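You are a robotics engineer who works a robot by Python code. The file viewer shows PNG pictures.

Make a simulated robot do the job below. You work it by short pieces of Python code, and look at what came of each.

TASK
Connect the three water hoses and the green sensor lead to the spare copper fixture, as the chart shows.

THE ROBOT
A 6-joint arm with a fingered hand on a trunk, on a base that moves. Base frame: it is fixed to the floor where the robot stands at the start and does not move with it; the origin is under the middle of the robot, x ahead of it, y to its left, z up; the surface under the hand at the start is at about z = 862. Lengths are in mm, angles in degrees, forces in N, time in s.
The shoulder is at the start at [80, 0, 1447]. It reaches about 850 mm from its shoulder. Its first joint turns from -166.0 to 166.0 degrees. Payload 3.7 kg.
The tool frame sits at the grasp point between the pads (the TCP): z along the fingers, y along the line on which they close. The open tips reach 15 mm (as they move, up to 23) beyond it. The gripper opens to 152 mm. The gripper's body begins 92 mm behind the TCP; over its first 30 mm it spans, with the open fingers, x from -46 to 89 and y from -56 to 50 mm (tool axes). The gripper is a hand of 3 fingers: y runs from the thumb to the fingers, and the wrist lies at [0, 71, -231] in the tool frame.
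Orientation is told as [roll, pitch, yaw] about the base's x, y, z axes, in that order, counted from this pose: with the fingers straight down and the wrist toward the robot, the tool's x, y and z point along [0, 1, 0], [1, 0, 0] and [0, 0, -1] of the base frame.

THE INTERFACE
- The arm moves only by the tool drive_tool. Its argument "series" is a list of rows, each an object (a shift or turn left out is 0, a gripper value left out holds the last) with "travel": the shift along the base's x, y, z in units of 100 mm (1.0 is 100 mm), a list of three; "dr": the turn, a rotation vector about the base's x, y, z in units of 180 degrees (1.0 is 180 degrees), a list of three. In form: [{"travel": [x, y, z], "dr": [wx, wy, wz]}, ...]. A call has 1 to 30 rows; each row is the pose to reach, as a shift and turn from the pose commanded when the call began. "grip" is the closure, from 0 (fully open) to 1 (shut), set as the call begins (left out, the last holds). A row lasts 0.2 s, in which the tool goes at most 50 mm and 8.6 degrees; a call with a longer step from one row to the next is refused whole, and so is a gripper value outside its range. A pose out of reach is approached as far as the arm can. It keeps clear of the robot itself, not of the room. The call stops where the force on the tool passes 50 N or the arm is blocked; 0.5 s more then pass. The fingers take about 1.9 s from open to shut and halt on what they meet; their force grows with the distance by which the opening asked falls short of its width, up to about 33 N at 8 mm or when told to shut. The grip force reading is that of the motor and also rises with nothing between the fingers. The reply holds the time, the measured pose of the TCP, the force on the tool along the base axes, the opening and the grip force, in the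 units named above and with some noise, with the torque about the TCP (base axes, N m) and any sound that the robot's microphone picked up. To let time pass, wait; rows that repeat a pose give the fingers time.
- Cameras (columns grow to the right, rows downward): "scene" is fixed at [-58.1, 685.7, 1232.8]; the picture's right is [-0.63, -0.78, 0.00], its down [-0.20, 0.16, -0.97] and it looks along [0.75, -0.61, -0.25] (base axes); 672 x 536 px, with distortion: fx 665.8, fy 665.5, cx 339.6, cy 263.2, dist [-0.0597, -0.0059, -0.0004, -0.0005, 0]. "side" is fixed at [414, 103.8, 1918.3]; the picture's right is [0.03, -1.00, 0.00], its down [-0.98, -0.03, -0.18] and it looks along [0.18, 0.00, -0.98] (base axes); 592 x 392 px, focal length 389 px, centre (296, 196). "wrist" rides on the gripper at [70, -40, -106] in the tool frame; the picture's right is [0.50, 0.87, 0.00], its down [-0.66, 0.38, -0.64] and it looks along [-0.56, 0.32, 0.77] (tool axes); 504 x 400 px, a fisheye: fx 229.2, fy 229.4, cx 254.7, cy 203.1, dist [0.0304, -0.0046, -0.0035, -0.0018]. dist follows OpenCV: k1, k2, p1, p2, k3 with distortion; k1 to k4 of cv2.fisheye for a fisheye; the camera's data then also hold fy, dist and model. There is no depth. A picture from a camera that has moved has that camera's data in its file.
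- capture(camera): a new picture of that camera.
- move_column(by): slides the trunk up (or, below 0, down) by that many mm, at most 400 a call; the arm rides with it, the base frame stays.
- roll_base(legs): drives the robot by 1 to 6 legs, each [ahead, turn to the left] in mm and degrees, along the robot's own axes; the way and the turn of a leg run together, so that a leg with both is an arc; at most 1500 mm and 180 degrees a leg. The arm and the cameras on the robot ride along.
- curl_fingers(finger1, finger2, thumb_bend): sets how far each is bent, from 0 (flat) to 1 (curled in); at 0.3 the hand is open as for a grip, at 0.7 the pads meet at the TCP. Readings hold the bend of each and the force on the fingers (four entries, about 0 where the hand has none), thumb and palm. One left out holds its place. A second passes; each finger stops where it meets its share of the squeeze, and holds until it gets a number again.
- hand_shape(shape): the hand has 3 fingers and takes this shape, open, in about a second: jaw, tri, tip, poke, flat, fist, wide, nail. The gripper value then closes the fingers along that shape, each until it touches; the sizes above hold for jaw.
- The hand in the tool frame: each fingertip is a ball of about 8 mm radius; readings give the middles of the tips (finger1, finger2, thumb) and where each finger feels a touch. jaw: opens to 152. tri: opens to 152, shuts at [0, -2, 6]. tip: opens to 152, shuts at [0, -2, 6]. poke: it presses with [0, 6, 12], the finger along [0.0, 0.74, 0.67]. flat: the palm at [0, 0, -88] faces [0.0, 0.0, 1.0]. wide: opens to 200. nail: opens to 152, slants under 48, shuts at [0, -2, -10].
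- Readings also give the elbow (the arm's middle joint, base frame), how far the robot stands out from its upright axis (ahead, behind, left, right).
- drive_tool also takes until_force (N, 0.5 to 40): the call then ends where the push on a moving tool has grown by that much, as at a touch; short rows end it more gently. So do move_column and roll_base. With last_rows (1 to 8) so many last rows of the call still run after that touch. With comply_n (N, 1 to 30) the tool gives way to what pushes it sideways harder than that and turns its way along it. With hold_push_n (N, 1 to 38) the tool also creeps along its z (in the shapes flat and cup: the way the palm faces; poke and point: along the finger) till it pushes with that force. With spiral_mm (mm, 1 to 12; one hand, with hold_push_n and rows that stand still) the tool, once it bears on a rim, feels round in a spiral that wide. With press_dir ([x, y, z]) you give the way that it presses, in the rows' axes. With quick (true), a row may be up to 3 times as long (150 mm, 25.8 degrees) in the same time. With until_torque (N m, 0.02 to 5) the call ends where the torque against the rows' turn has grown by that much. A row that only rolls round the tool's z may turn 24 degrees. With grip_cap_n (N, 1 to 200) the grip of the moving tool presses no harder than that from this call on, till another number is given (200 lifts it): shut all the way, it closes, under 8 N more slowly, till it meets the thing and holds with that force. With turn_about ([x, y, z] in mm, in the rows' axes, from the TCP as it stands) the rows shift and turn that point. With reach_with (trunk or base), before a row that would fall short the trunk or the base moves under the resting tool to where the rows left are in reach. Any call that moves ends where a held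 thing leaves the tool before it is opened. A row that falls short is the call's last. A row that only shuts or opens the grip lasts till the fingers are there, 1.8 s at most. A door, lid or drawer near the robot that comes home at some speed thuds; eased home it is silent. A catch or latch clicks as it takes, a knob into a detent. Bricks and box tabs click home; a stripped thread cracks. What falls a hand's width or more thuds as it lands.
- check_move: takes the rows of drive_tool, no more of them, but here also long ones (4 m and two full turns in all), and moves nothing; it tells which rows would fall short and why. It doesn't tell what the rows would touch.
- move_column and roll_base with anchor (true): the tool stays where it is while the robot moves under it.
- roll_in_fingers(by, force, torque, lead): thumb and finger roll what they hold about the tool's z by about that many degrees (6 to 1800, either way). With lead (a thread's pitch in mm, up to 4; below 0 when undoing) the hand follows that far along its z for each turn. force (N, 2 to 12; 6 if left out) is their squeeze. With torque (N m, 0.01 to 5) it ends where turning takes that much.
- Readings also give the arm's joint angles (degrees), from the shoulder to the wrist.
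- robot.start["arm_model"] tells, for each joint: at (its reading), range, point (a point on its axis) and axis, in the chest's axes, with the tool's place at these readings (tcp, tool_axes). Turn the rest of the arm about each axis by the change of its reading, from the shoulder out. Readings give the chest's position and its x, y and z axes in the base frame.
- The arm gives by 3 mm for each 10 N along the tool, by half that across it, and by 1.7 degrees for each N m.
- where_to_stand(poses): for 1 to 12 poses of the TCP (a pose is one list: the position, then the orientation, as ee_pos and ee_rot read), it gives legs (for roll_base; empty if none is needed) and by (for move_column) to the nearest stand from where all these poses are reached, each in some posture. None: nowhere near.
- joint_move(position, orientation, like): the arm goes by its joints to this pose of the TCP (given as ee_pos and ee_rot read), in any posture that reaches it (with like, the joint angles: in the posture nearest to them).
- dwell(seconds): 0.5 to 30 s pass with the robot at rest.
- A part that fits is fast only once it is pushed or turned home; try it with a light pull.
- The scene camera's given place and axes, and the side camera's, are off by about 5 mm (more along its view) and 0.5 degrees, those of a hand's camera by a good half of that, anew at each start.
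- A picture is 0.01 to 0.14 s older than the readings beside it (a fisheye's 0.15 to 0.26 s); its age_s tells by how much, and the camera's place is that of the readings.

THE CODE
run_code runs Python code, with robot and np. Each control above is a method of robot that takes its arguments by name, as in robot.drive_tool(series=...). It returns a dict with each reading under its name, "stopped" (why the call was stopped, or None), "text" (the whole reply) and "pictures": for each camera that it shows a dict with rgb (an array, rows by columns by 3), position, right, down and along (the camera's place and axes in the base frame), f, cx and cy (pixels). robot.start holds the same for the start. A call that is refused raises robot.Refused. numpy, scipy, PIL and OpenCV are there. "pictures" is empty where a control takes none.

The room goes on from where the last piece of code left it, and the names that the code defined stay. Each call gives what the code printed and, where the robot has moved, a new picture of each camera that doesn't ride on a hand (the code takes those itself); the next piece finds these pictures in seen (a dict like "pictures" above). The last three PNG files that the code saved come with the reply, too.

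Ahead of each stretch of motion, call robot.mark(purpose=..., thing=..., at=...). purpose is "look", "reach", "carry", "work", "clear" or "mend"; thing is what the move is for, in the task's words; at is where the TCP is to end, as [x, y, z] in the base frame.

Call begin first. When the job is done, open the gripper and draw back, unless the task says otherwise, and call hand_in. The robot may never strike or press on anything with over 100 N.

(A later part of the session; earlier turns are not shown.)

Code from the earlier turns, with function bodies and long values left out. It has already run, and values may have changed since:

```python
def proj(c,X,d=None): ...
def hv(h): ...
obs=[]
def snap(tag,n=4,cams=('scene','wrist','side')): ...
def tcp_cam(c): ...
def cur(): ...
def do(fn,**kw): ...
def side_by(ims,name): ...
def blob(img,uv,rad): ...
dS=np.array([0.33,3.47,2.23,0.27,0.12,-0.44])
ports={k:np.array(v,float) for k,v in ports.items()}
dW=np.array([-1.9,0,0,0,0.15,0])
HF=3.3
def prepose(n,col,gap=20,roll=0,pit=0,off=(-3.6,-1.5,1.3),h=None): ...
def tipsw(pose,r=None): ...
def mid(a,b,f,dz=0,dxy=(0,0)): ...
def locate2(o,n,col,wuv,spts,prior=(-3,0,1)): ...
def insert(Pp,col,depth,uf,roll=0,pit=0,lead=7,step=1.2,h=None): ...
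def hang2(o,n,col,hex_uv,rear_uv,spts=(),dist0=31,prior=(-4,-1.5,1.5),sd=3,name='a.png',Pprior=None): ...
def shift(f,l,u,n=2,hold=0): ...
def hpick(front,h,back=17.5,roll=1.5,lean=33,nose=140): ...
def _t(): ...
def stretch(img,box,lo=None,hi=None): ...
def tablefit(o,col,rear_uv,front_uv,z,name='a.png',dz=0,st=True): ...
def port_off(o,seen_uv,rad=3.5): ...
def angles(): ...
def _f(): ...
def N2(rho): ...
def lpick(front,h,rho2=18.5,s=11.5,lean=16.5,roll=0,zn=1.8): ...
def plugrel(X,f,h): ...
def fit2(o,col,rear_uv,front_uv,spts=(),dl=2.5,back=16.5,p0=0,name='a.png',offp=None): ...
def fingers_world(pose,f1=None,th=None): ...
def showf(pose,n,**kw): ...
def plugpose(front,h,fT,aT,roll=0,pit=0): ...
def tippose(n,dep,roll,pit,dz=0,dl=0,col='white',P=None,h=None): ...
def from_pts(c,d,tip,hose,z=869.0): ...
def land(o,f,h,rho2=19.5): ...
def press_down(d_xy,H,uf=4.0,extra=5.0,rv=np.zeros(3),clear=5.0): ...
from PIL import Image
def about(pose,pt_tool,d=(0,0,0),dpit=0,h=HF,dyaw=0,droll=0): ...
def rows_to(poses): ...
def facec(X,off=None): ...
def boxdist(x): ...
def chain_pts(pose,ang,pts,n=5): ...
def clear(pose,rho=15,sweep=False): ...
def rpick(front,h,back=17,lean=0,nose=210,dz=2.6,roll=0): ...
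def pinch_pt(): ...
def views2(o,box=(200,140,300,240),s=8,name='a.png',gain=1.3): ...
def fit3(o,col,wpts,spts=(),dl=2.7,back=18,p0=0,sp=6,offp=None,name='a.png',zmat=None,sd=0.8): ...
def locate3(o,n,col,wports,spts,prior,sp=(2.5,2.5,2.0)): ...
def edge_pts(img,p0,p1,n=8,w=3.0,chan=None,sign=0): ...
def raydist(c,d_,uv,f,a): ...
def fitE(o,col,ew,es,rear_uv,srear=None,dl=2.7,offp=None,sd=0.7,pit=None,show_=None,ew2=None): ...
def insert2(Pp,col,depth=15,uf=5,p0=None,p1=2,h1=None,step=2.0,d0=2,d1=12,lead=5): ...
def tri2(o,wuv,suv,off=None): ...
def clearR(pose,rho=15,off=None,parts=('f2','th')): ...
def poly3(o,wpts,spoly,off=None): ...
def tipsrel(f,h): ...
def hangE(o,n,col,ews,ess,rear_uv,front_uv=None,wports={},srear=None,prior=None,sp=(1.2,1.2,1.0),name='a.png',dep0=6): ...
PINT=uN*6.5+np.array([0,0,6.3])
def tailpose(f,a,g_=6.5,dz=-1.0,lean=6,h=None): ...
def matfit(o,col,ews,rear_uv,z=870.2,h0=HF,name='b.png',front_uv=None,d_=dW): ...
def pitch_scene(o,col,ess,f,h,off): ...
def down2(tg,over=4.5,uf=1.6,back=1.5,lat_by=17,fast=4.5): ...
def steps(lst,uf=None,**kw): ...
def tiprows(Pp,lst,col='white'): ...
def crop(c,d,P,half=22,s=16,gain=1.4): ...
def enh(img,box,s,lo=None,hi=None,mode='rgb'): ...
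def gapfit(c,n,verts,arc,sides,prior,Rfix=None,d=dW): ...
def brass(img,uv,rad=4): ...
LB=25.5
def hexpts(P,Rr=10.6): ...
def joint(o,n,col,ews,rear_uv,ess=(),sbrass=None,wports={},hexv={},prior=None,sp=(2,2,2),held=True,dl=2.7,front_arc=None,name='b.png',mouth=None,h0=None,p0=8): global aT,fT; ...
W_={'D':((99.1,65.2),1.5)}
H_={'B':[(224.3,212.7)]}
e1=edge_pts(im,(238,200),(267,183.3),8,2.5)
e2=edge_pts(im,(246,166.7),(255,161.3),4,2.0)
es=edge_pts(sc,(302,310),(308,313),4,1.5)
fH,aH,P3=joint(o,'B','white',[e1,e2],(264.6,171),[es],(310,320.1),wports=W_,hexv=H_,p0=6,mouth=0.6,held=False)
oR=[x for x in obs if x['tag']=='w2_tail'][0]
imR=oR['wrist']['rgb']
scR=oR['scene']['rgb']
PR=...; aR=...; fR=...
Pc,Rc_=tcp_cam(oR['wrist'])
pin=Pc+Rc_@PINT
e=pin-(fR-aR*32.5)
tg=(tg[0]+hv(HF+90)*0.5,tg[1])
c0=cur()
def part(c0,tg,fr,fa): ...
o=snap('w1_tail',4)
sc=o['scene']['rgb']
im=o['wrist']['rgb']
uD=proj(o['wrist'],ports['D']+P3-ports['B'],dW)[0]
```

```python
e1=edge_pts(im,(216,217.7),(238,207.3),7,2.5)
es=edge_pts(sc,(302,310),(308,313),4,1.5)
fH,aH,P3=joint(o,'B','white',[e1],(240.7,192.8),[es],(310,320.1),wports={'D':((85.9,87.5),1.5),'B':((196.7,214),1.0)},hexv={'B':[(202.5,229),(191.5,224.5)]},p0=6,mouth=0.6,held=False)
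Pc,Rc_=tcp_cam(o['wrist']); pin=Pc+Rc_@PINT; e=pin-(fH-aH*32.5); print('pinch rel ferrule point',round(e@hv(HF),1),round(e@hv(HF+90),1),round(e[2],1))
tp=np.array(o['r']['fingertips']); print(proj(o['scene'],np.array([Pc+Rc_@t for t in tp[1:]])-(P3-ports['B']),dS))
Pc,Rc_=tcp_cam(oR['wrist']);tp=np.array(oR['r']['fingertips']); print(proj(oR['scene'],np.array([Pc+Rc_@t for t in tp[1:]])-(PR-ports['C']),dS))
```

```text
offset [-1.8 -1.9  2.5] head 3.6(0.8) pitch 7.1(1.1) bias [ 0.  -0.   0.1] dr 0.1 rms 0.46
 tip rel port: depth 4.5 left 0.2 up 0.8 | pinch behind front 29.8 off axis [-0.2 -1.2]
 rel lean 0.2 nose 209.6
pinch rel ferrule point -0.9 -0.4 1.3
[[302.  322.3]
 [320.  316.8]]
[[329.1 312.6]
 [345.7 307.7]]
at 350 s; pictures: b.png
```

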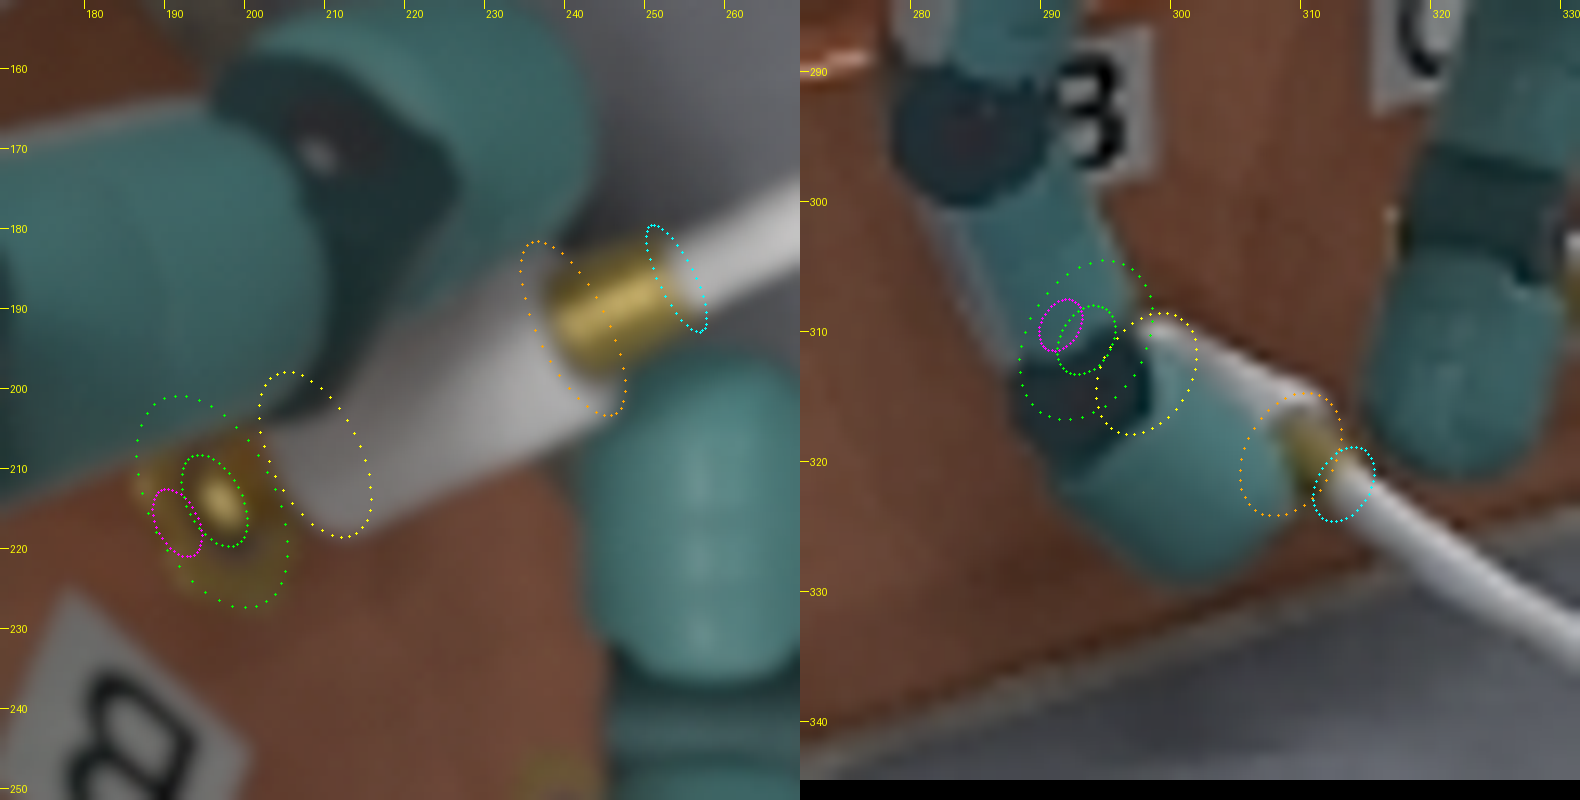

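```python
r=do('curl_fingers',finger2=0.695,thumb_bend=0.695)
print(r.get('touch'))
o=snap('w1_tailgrip',4); views2(o,(185,140,285,230),8)
```

```text
stopped: None | time=351.3 ee_pos=[681.2, 134.9, 902.4] ee_rot=[-6.2, 4.1, 122.6] contact_force=[1.4, 0.1, 0.3] mean force=[0.7, 0.28, 0.37] moment=[0.01, -0.01, 0.01] bend=[0.0, 0.68, 0.69] finger forces=[0.0, 7.6, 0.1, 0.0, 7.3, 0.1] fingertips=[[100.4, 58.1, -13.1], [-9.6, 6.1, 6.4], [0.1, -11.2, 6.3]] joint angles=[10.1, 11.4, 0.0, 81.2, -43.0, -81.4, -93.9] robot x, y, heading=[216.9, 0.7, 34.7] chest position=[214.4, -0.6, 1477.7]
  >> touch: [-, [-8.1, 0.6, 8.9], [-2.9, -6.6, 7.9]]
  tcp [679.2 133.3 902.4] [ -6.1   3.8 123. ]
[None, [-8.1, 0.6, 8.9], [-2.9, -6.6, 7.9]]
at 351 s; pictures: scene, side, a.png
```

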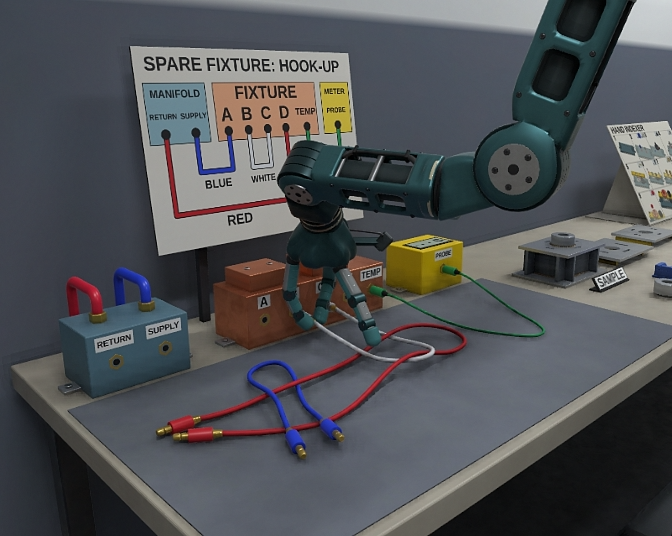

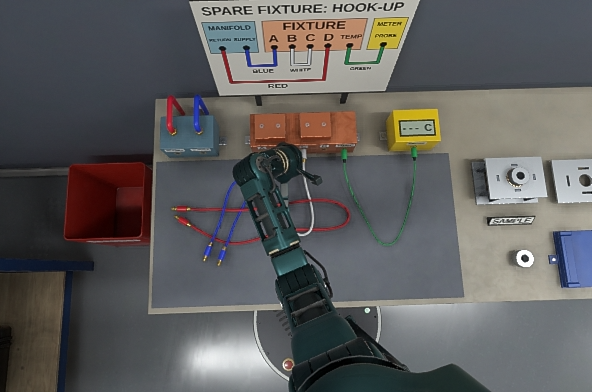

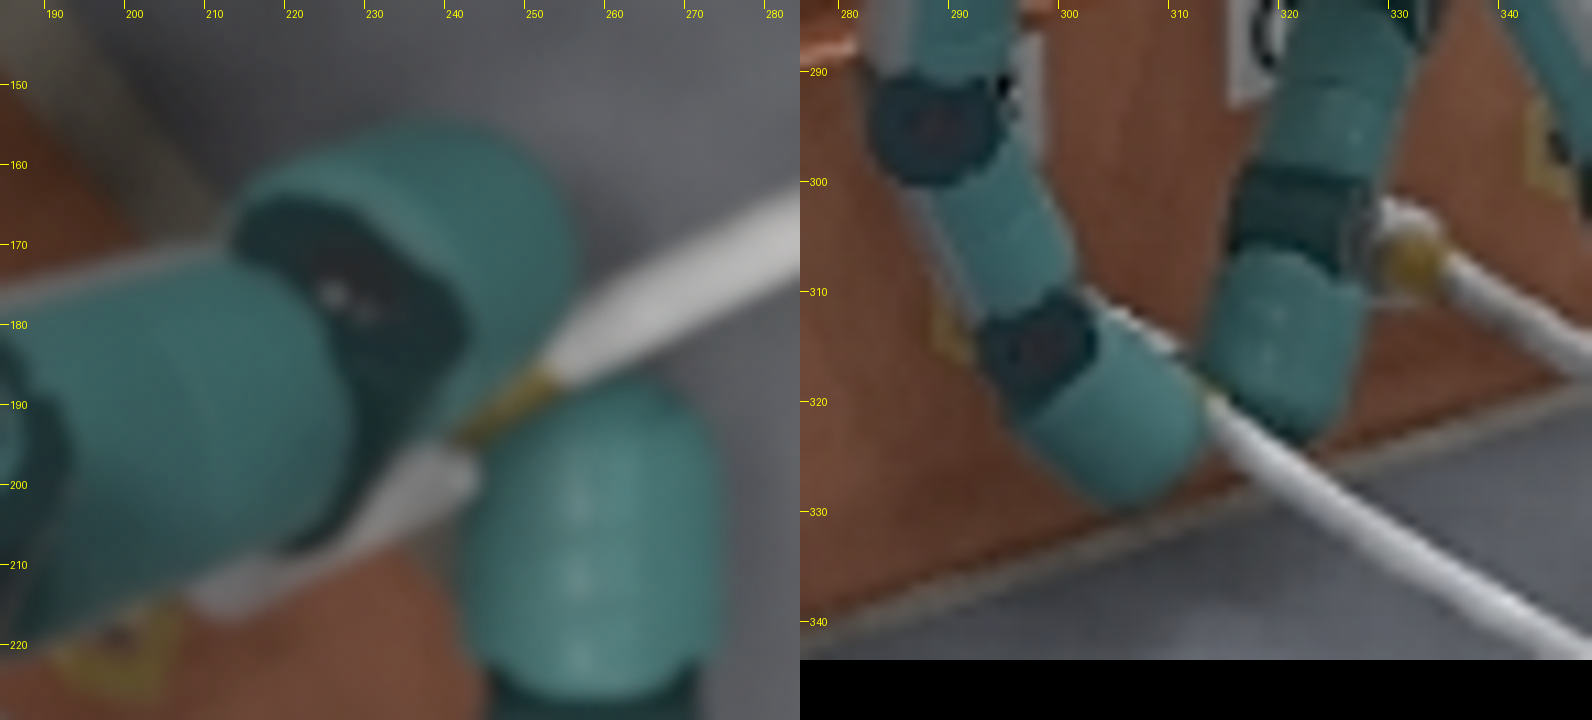

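```python
robot.mark(purpose='work',thing='white hose plug into port B',at=(cur()[0]+hv(HF)*14+[0,0,4.5]).round(0).tolist())
L=[(0.5,0,1.3),(1.2,0,2.6),(2.2,0,3.6),(3.6,0,4.1),(5.2,0,4.2),(6.8,0,4.3),(8.2,0,4.4)]
r=steps(L+[L[-1]]*2,uf=10)
print(r.get('touch'))
o=snap('w1_push1',4); views2(o,(185,180,265,235),12,name='a.png',gain=1.6)
sc=o['scene']['rgb']; im=o['wrist']['rgb']
uD=proj(o['wrist'],ports['D']+P3-ports['B'],dW)[0]; print(uD,blob(im,tuple(uD),3.5),proj(o['wrist'],P3,dW))
```

```text
stopped: None | time=353.4 ee_pos=[685.9, 136.3, 905.9] ee_rot=[-5.8, 3.7, 122.5] contact_force=[-5.7, -0.5, 0.7] mean force=[-6.99, -0.26, -0.22] moment=[-0.01, 0.07, 0.03] bend=[0.0, 0.68, 0.69] finger forces=[0.0, 7.1, 0.0, 0.0, 6.4, 0.0] fingertips=[[100.4, 58.1, -13.1], [-9.6, 6.1, 6.4], [0.2, -10.3, 6.8]] joint angles=[10.5, 12.6, 0.0, 80.3, -42.8, -81.7, -94.6] robot x, y, heading=[216.8, 0.7, 34.7] chest position=[213.3, -0.2, 1478.1]
  >> touch: [-, [-8.7, -0.1, 7.8], [-2.7, -6.2, 8.1]]
  >> joints allow a turn about the tool's z of: [80.0, -60.0]
  tcp [684.3 133.9 905.9] [ -5.8   3.6 123. ]
[None, [-8.7, -0.1, 7.8], [-2.7, -6.2, 8.1]]
[92.2 81.3] [91.5 81.2] [[203.3 209.3]]
at 353 s; pictures: scene, side, a.png
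```

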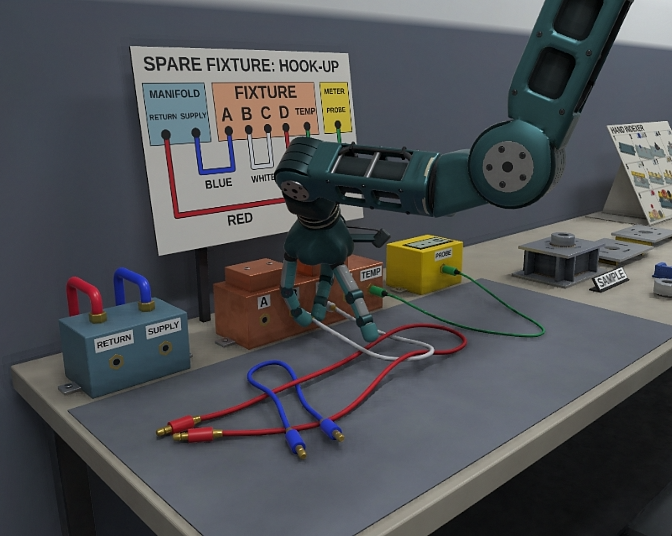

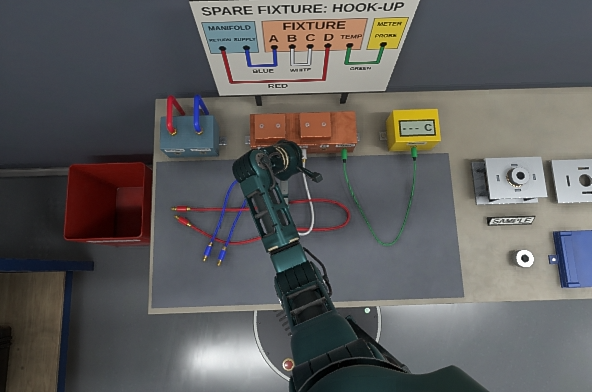

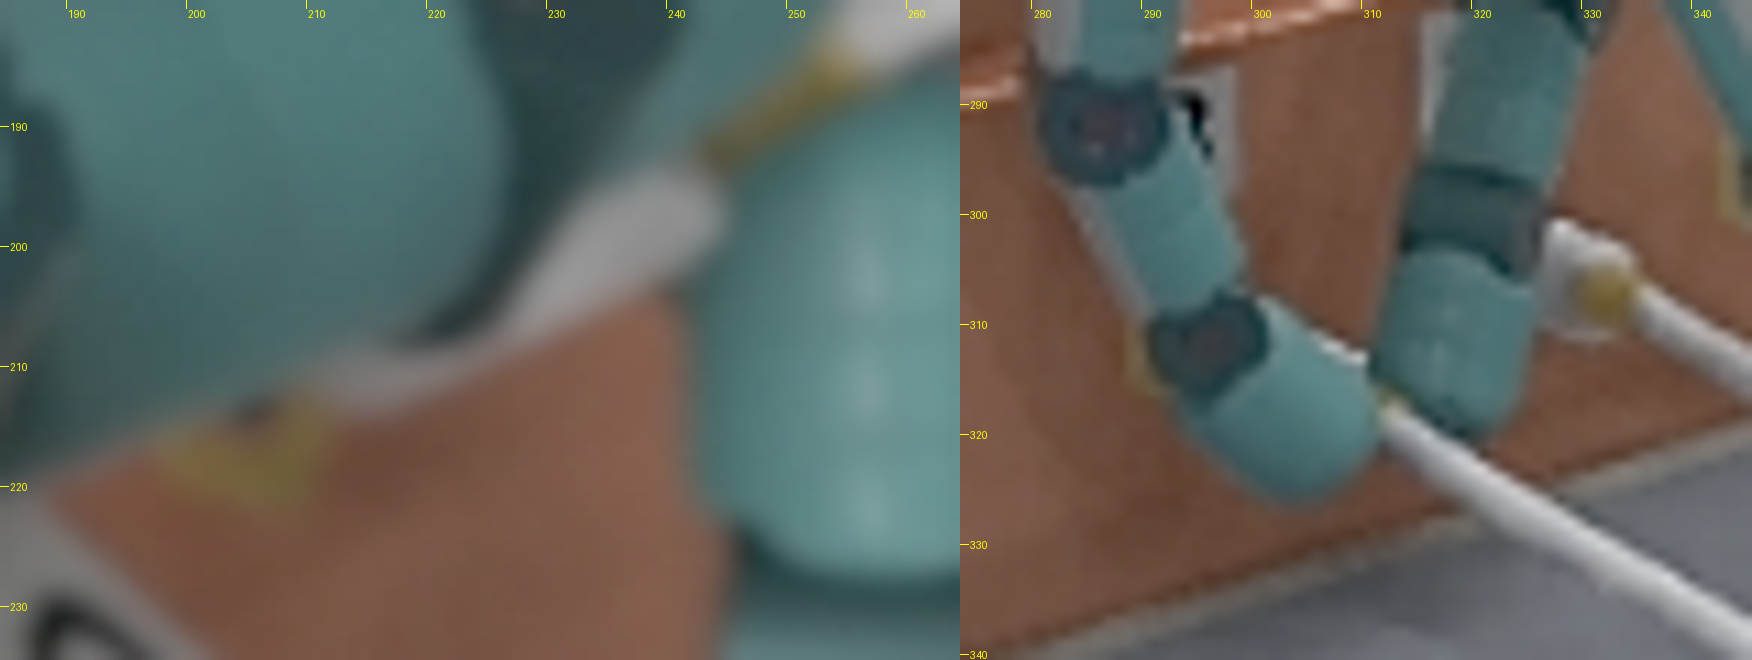

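```python
L=[(0.8,0,0.8),(2.0,0,1.5),(3.4,0,2.0),(4.8,0,2.2),(6.2,0,2.3),(7.6,0,2.4),(9.0,0,2.5)]
r=steps(L+[L[-1]]*2,uf=12)
print(r.get('touch'))
o=snap('w1_push2',4); views2(o,(185,180,265,235),12,name='a.png',gain=1.6)
sc=o['scene']['rgb']; im=o['wrist']['rgb']
```

```text
stopped: None | time=355.3 ee_pos=[689.1, 135.6, 907.3] ee_rot=[-5.4, 3.6, 122.7] contact_force=[-14.3, 1.7, 0.6] mean force=[-14.55, 1.4, -0.16] moment=[-0.02, 0.11, 0.05] bend=[0.0, 0.68, 0.69] finger forces=[0.0, 13.9, 0.0, 0.1, 8.1, 0.0] fingertips=[[100.4, 58.1, -13.1], [-10.3, 6.0, 6.2], [0.3, -10.9, 6.3]] joint angles=[10.9, 13.9, 0.0, 78.7, -42.5, -81.6, -95.2] robot x, y, heading=[216.8, 0.6, 34.7] chest position=[211.3, 0.1, 1477.3]
  >> touch: [-, [-10.2, 0.1, 8.0], [-3.0, -7.2, 8.0]]
  >> joints allow a turn about the tool's z of: [80.0, -60.0]
  tcp [689.4 134.8 907.9] [ -5.4   3.3 123.1]
[None, [-10.2, 0.1, 8.0], [-3.0, -7.2, 8.0]]
at 355 s; pictures: scene, side, a.png
```

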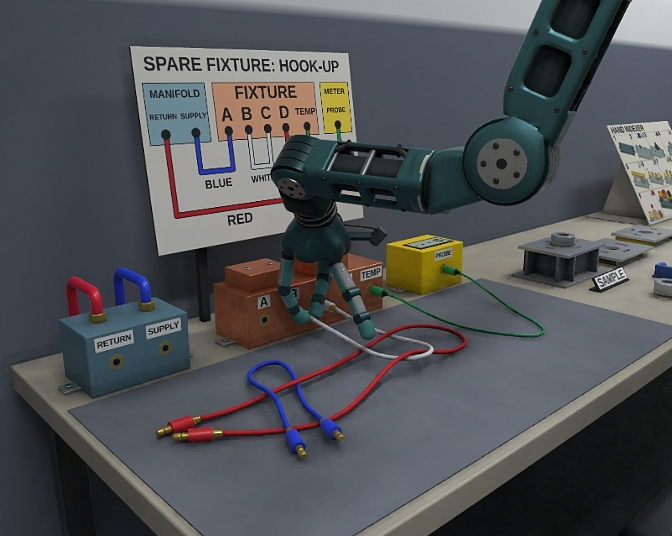

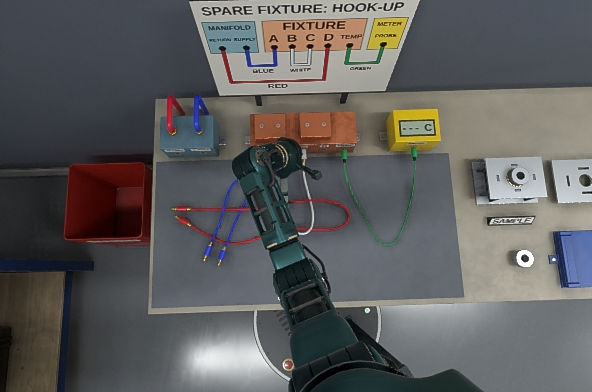

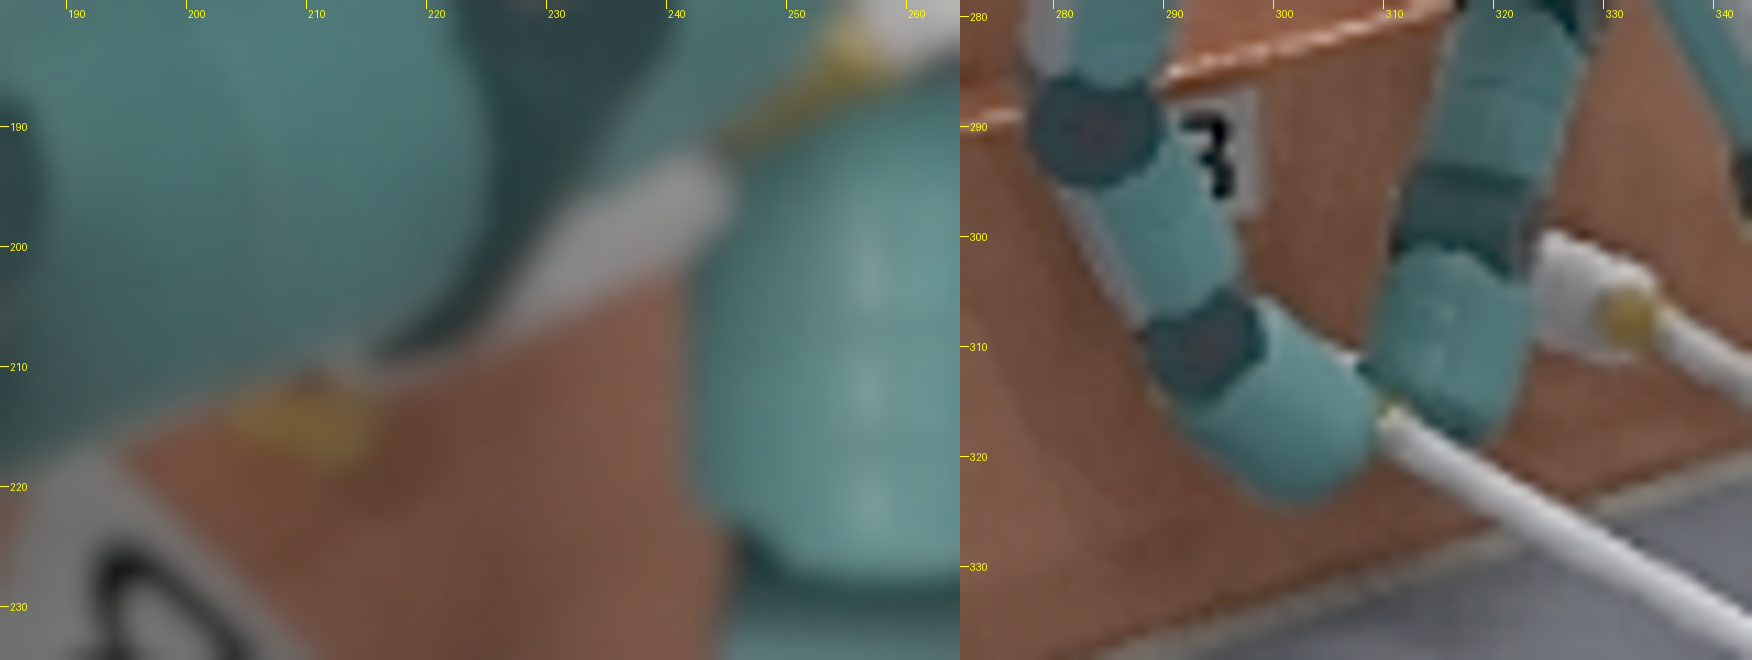

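```python
for n_ in ('C','B'):
    for g_ in (0.67,3,5): print(n_,g_,proj(o['scene'],ports[n_]-hv(HF)*(35.4+g_),dS)[0].round(1))
e1=edge_pts(im,(226,208),(239,202),6,2.0); print(e1.round(1))
uD=blob(im,tuple(proj(o['wrist'],ports['D']+P3-ports['B'],dW)[0]),3.5); print(uD)
side_by([enh(im,(198,195,238,231),18),enh(im,(198,195,238,231),18,lo=-5,hi=22,mode='y')],'a.png')
# hose start pixel -> brass point: calibrated on C (334.5,307)->(333,307.1)
fH,aH,P4=joint(o,'B','white',[e1],(243.5,189.5),[],np.array([310,316.7])+[-1.6,0.0],wports={'D':(tuple(uD),1.5)},hexv={'B':[(214,219.5),(204,215.5)]},p0=2,mouth=0.4,held=False)
```

```text
C 0.67 [336.3 308.3]
C 3 [337.3 308.6]
C 5 [338.2 309. ]
B 0.67 [308.8 316.5]
B 3 [309.8 316.9]
B 5 [310.6 317.3]
[[225.3 206.5]
 [228.8 207.3]
 [231.3 205.8]
 [233.9 204.6]
 [236.5 203.4]
 [239.1 202.1]]
[95.8 73.3]
offset [-1.2 -2.6  2.8] head 3.9(1.1) pitch 0.2(1.4) bias [-0.5 -0.4 -0.4] dr -0.4 rms 1.09
 tip rel port: depth 11.5 left -0.3 up -0.2 | pinch behind front 30.7 off axis [ 1.8 -1.6]
 rel lean 6.2 nose 209.4
at 355 s; pictures: a.png, b.png
```

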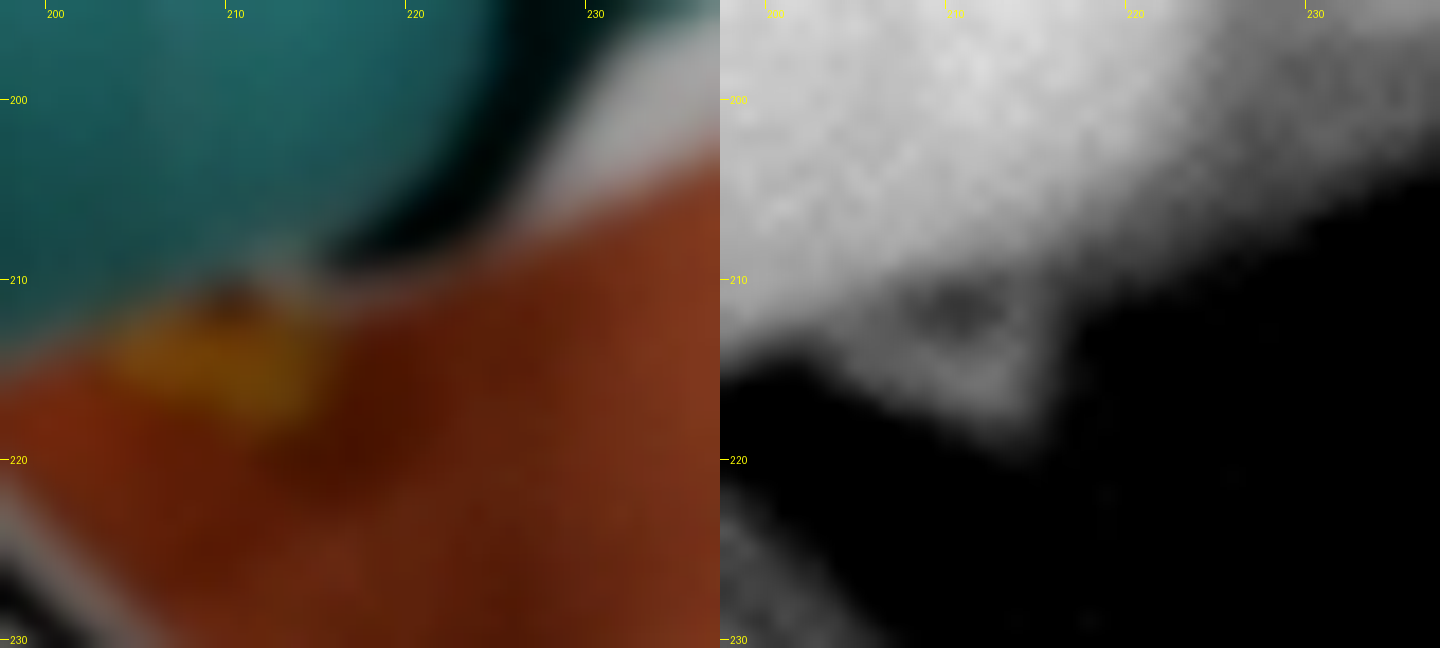

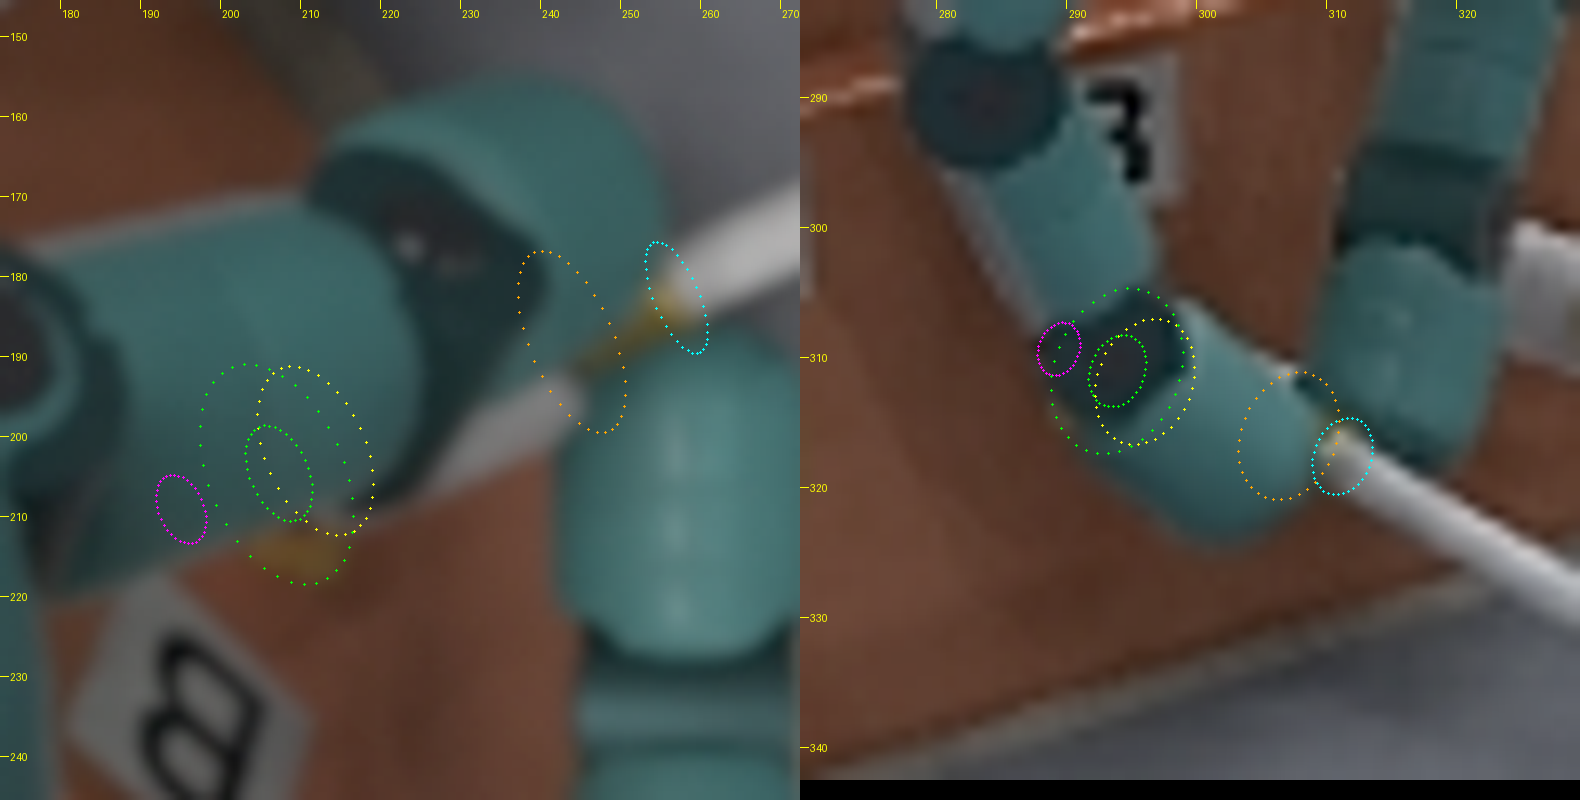

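```python
L=[(0.8,0.5,0.1),(1.8,0.9,0.2),(3.0,1.0,0.3),(4.2,1.0,0.4),(5.2,1.0,0.4)]
r=steps(L+[L[-1]]*2,uf=10)
print(r.get('touch'))
o=snap('w1_push3',4); views2(o,(185,180,265,235),12,name='a.png',gain=1.6)
```

```text
stopped: None | time=356.9 ee_pos=[694.5, 137.6, 908.5] ee_rot=[-5.4, 3.7, 122.6] contact_force=[-13.2, 1.1, -0.4] mean force=[-13.29, 0.46, 0.07] moment=[-0.03, 0.11, 0.01] bend=[0.0, 0.68, 0.69] finger forces=[0.0, 12.5, 0.1, 0.0, 8.6, 0.0] fingertips=[[100.4, 58.1, -13.1], [-10.3, 6.0, 6.2], [0.3, -10.9, 6.3]] joint angles=[11.0, 14.8, 0.0, 77.7, -42.6, -81.5, -95.1] robot x, y, heading=[216.8, 0.7, 34.7] chest position=[211.2, -0.0, 1477.3]
  >> touch: [-, [-9.9, -0.2, 7.6], [-2.8, -6.9, 7.2]]
  >> joints allow a turn about the tool's z of: [90.0, -60.0]
  >> heard: snap
  tcp [692.8 135.4 909.8] [ -5.5   3.4 123.1]
[None, [-9.9, -0.2, 7.6], [-2.8, -6.9, 7.2]]
at 357 s; pictures: scene, side, a.png
```

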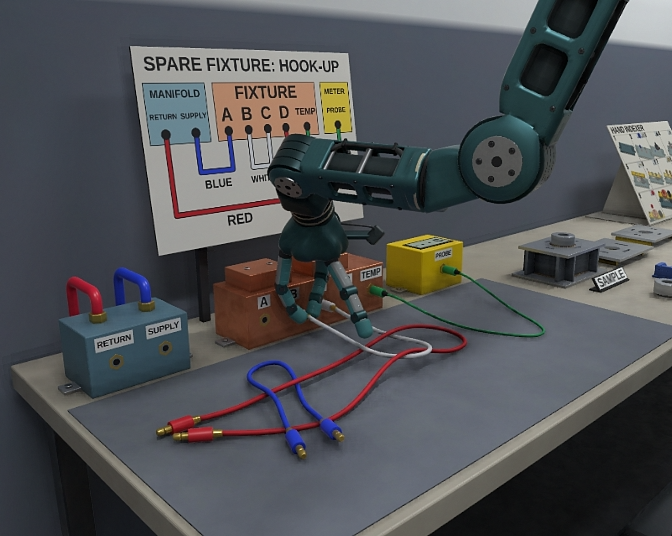

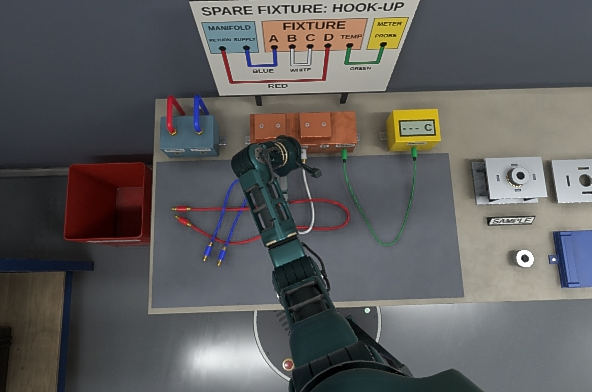

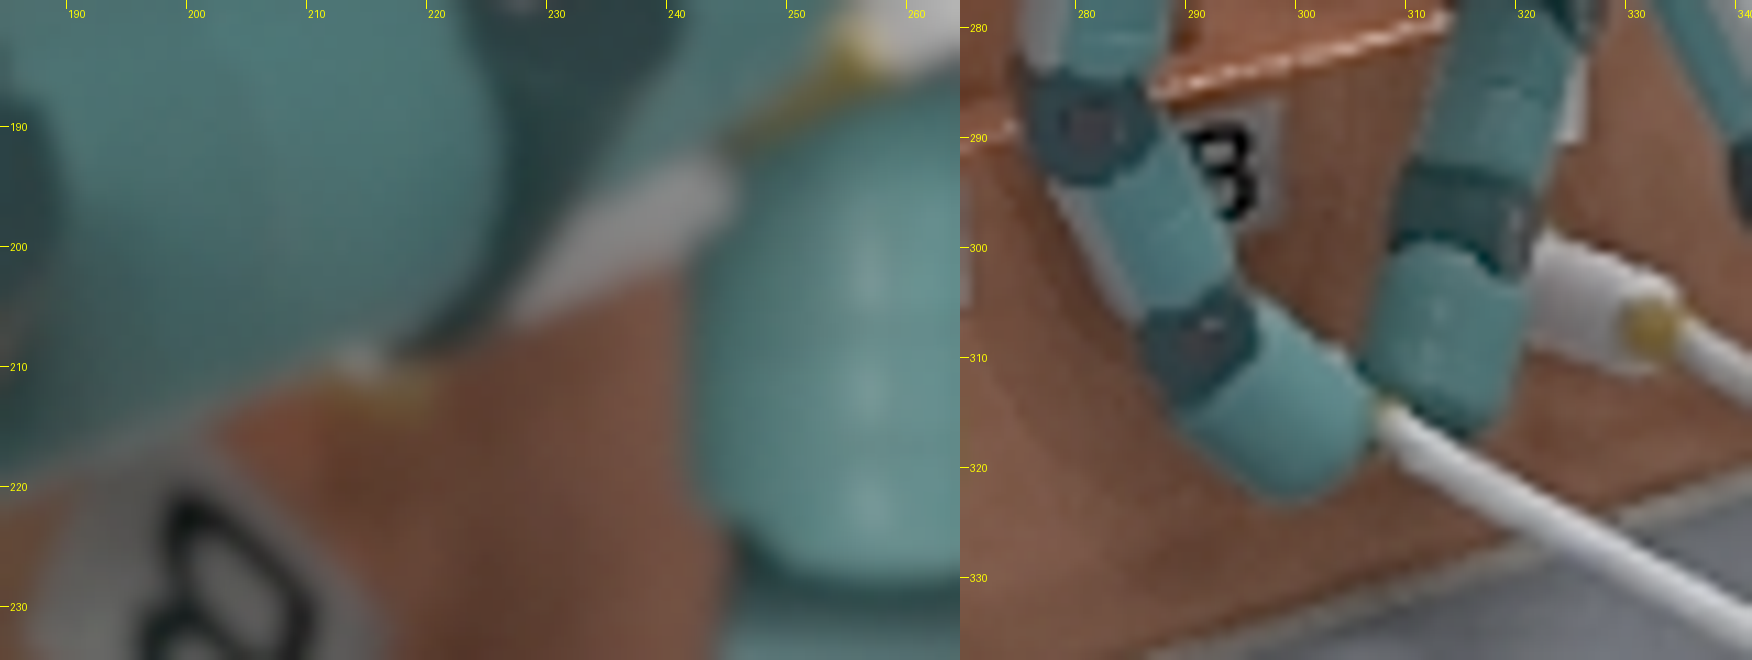

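```python
L=[(-3.5,0,-0.3),(-7,0,-0.6),(-10,0,-0.8),(-12,0,-0.9)]
r=steps(L+[L[-1]]*2)
print(r.get('touch'))
o=snap('w1_pull',4); views2(o,(185,180,265,235),12,name='a.png',gain=1.6)
Image.fromarray(o['side']['rgb'][120:330,140:440]).resize((1500,1050),Image.BICUBIC).save('b.png')
Image.fromarray(o['scene']['rgb'][290:490,130:490]).resize((1440,800),Image.BICUBIC).save('c.png')
```

```text
stopped: None | time=358.4 ee_pos=[692.4, 136.7, 907.5] ee_rot=[-6.3, 4.0, 122.6] contact_force=[2.9, 1.8, 1.4] mean force=[1.93, 1.34, 1.17] moment=[0.04, -0.06, 0.0] bend=[0.0, 0.68, 0.69] finger forces=[0.0, 5.2, 0.0, 0.0, 4.1, 0.1] fingertips=[[100.4, 58.1, -13.1], [-9.1, 5.4, 7.0], [0.5, -10.7, 6.9]] joint angles=[10.6, 13.3, 0.0, 79.8, -42.9, -81.4, -94.5] robot x, y, heading=[216.9, 0.7, 34.7] chest position=[215.8, 0.2, 1477.1]
  >> touch: [-, [-7.9, 1.2, 8.6], [-3.6, -5.6, 8.8]]
  >> joints allow a turn about the tool's z of: [80.0, -60.0]
  tcp [691.9 135.3 909. ] [ -6.2   3.8 123. ]
[None, [-7.9, 1.2, 8.6], [-3.6, -5.6, 8.8]]
at 358 s; pictures: scene, side, a.png, b.png, c.png
```

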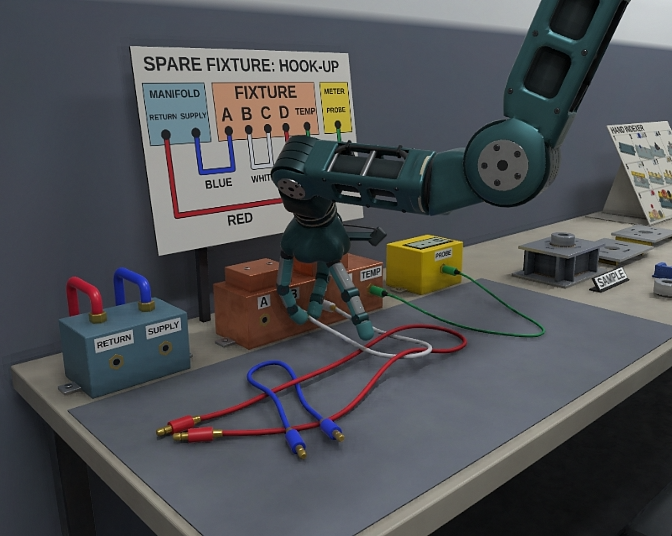

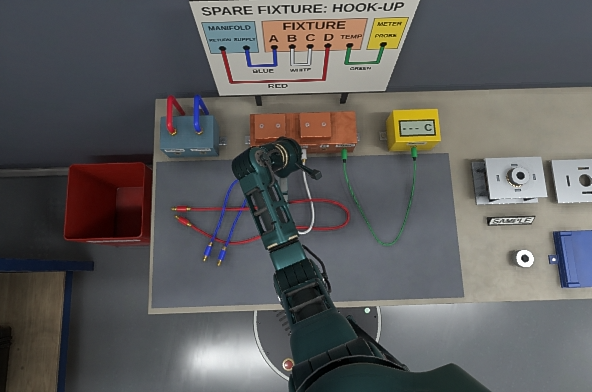

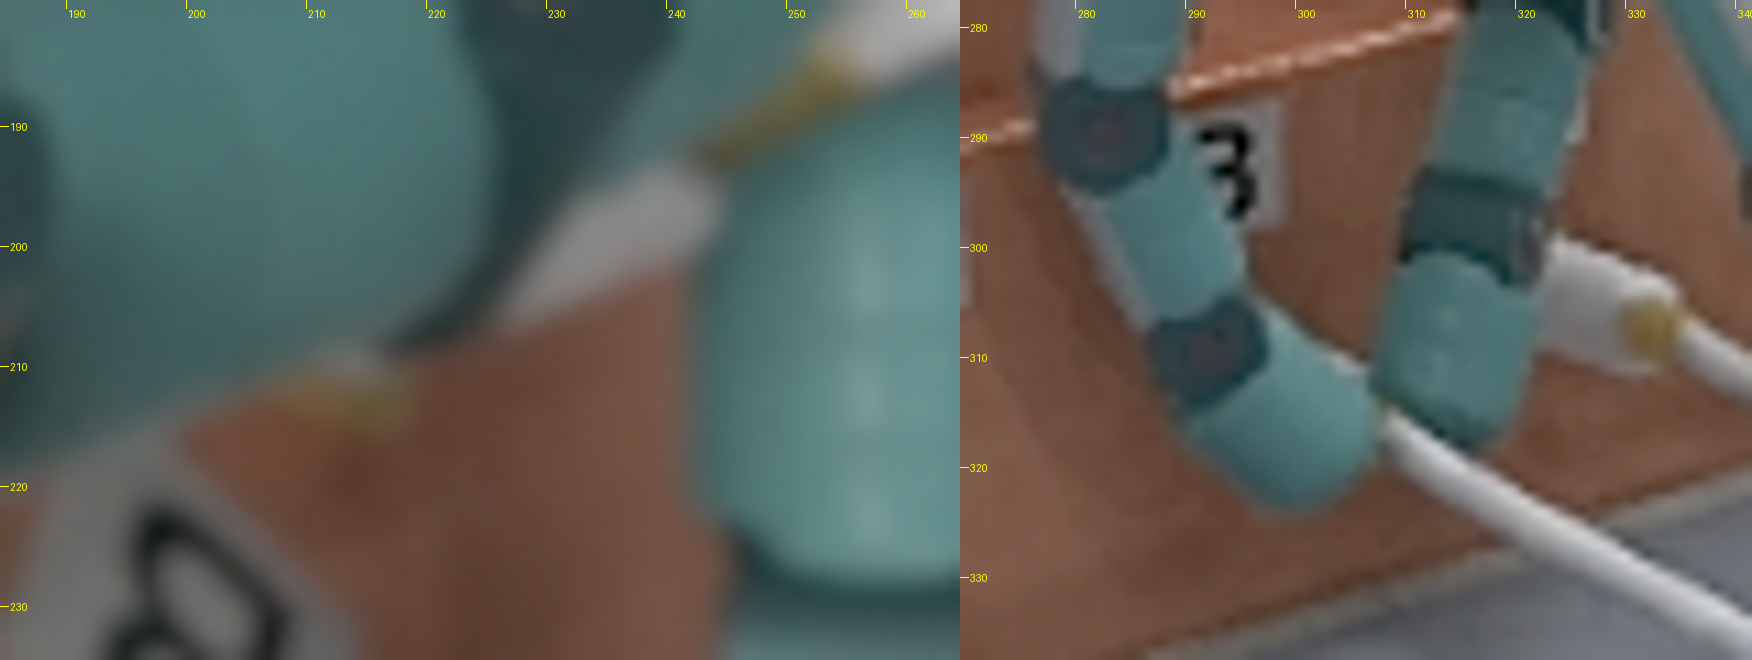

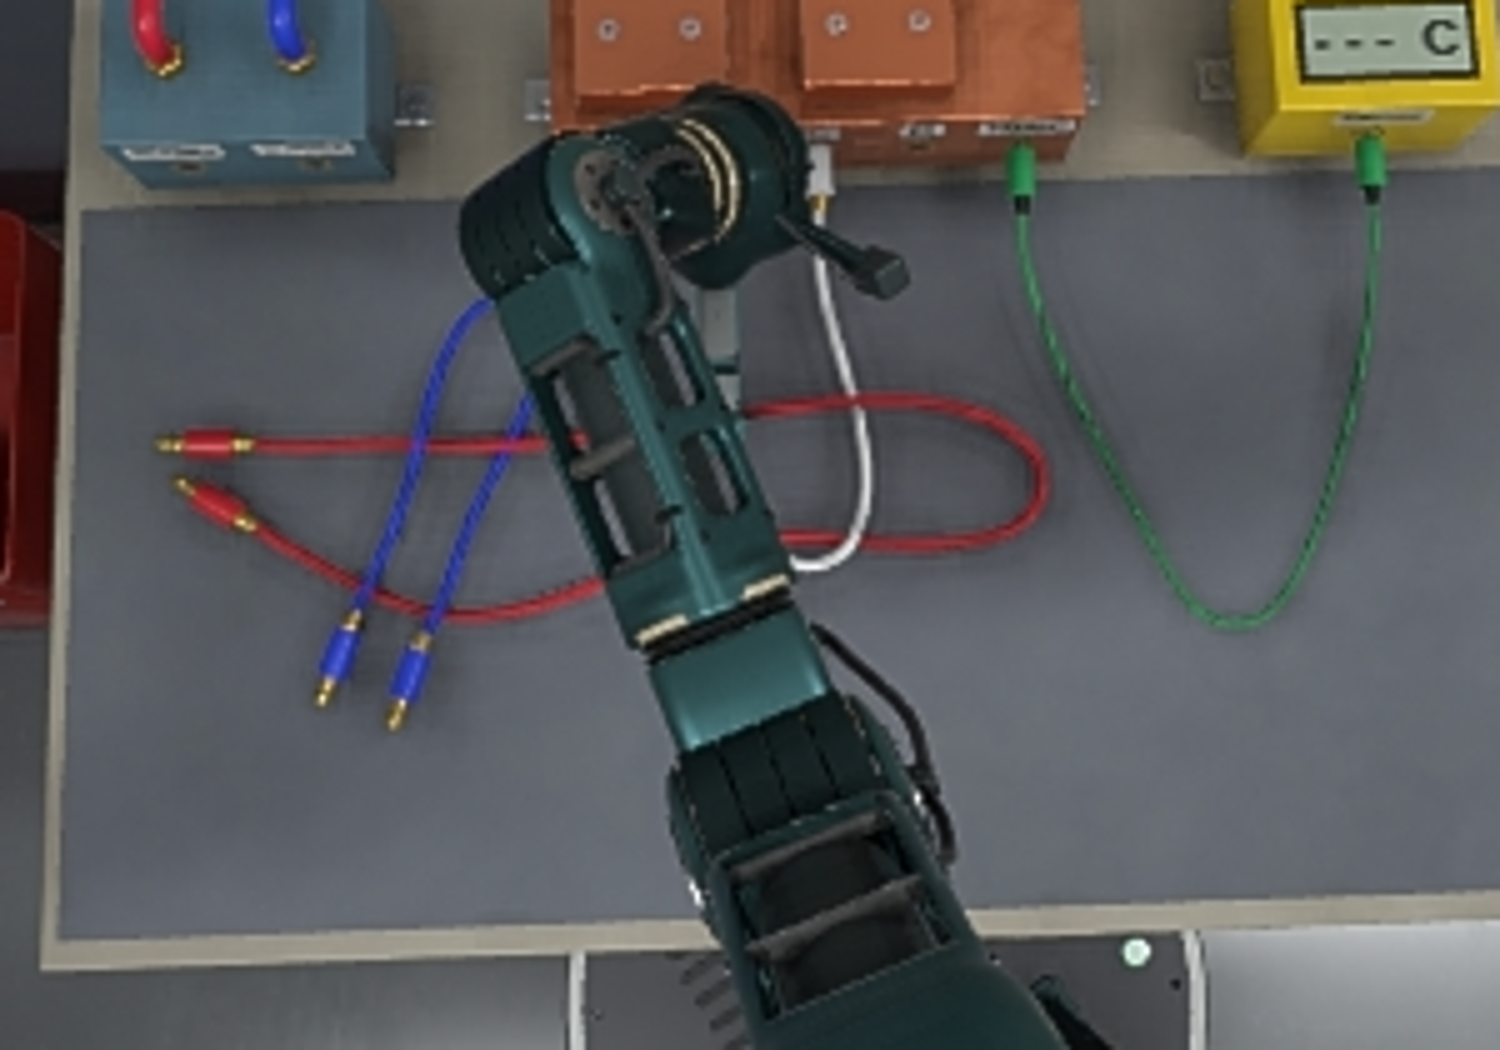

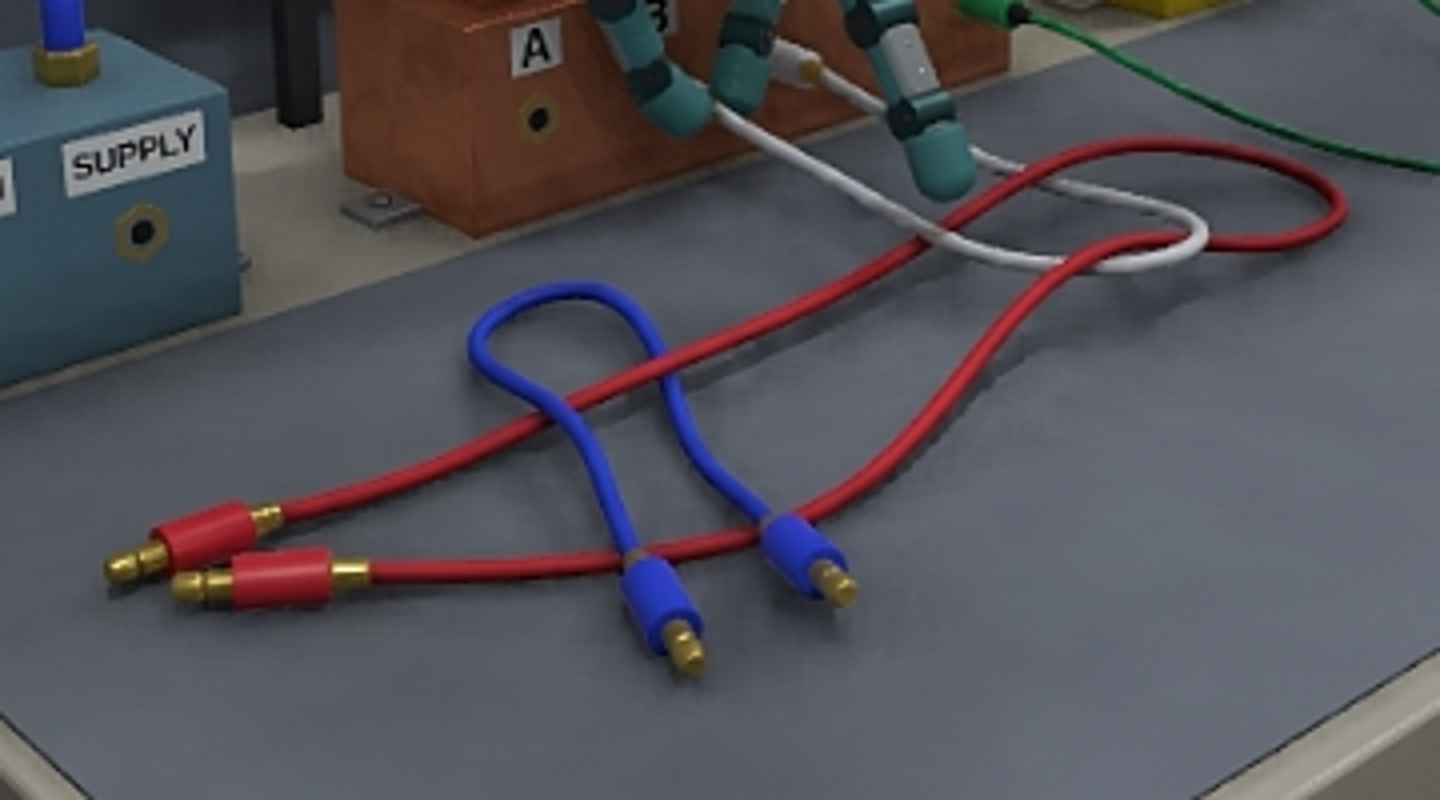

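```python
print([(k,x['tag']) for k,x in enumerate(obs) if 73<k<137])
def sidecrop(c,s=2.6): 
    im_=Image.fromarray(c['rgb'][125:325,140:440]); return im_.resize((int(300*s),int(200*s)),Image.BICUBIC)
ims=[sidecrop(robot.start['pictures']['side'])]+[sidecrop(obs[k]['side']) for k in (74,80,90,100,120) if 'side' in obs[k]]
W,H=ims[0].size; sheet=Image.new('RGB',(W*2,H*3))
for k,i_ in enumerate(ims): sheet.paste(i_,((k%2)*W,(k//2)*H))
sheet.save('a.png')
```

```text
[(74, 'afterTEMP'), (75, 'W1hover'), (76, 'W1down'), (77, 'W1grip'), (78, 'W1lift'), (79, 'W1re'), (80, 'W1down2'), (81, 'W1grip2'), (82, 'W1lift2'), (83, 'W1re2'), (84, 'W1hov3'), (85, 'W1down3'), (86, 'W1down4'), (87, 'W1down5'), (88, 'W1grip3'), (89, 'W1grip3b'), (90, 'W1grip3c'), (91, 'W1test'), (92, 'preB'), (93, 'preB2'), (94, 'W2hov'), (95, 'W2press'), (96, 'W2press2'), (97, 'W2press3'), (98, 'w2_resume'), (99, 'w2_resume'), (100, 'w2_closed'), (101, 'w2_lift'), (102, 'w2_standoff'), (103, 'w2_fell'), (104, 'w2_hover'), (105, 'w2_hover'), (106, 'w2_down'), (107, 'w2_closed2'), (108, 'w2_pre'), (109, 'w2_in'), (110, 'w2_in'), (111, 'w2_in2'), (112, 'w2_hang'), (113, 'w2_hover3'), (114, 'w2_down3'), (115, 'w2_closed3'), (116, 'w2_closed3b'), (117, 'w2_open4'), (118, 'w2_closed4'), (119, 'w2_pre4'), (120, 'w2_in4'), (121, 'w2_in4b'), (122, 'w2_in5'), (123, 'w2_rel5'), (124, 'w2_hang5'), (125, 'w2_tail0'), (126, 'w2_tail1'), (127, 'w2_tail2'), (128, 'w2_rel6'), (129, 'w2_down5'), (130, 'w2_closed5'), (131, 'w2_pre5'), (132, 'w2_in6'), (133, 'w2_in6b'), (134, 'w2_hang6'), (135, 'w2_down6'), (136, 'w2_closed6')]
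at 358 s; pictures: a.png
```

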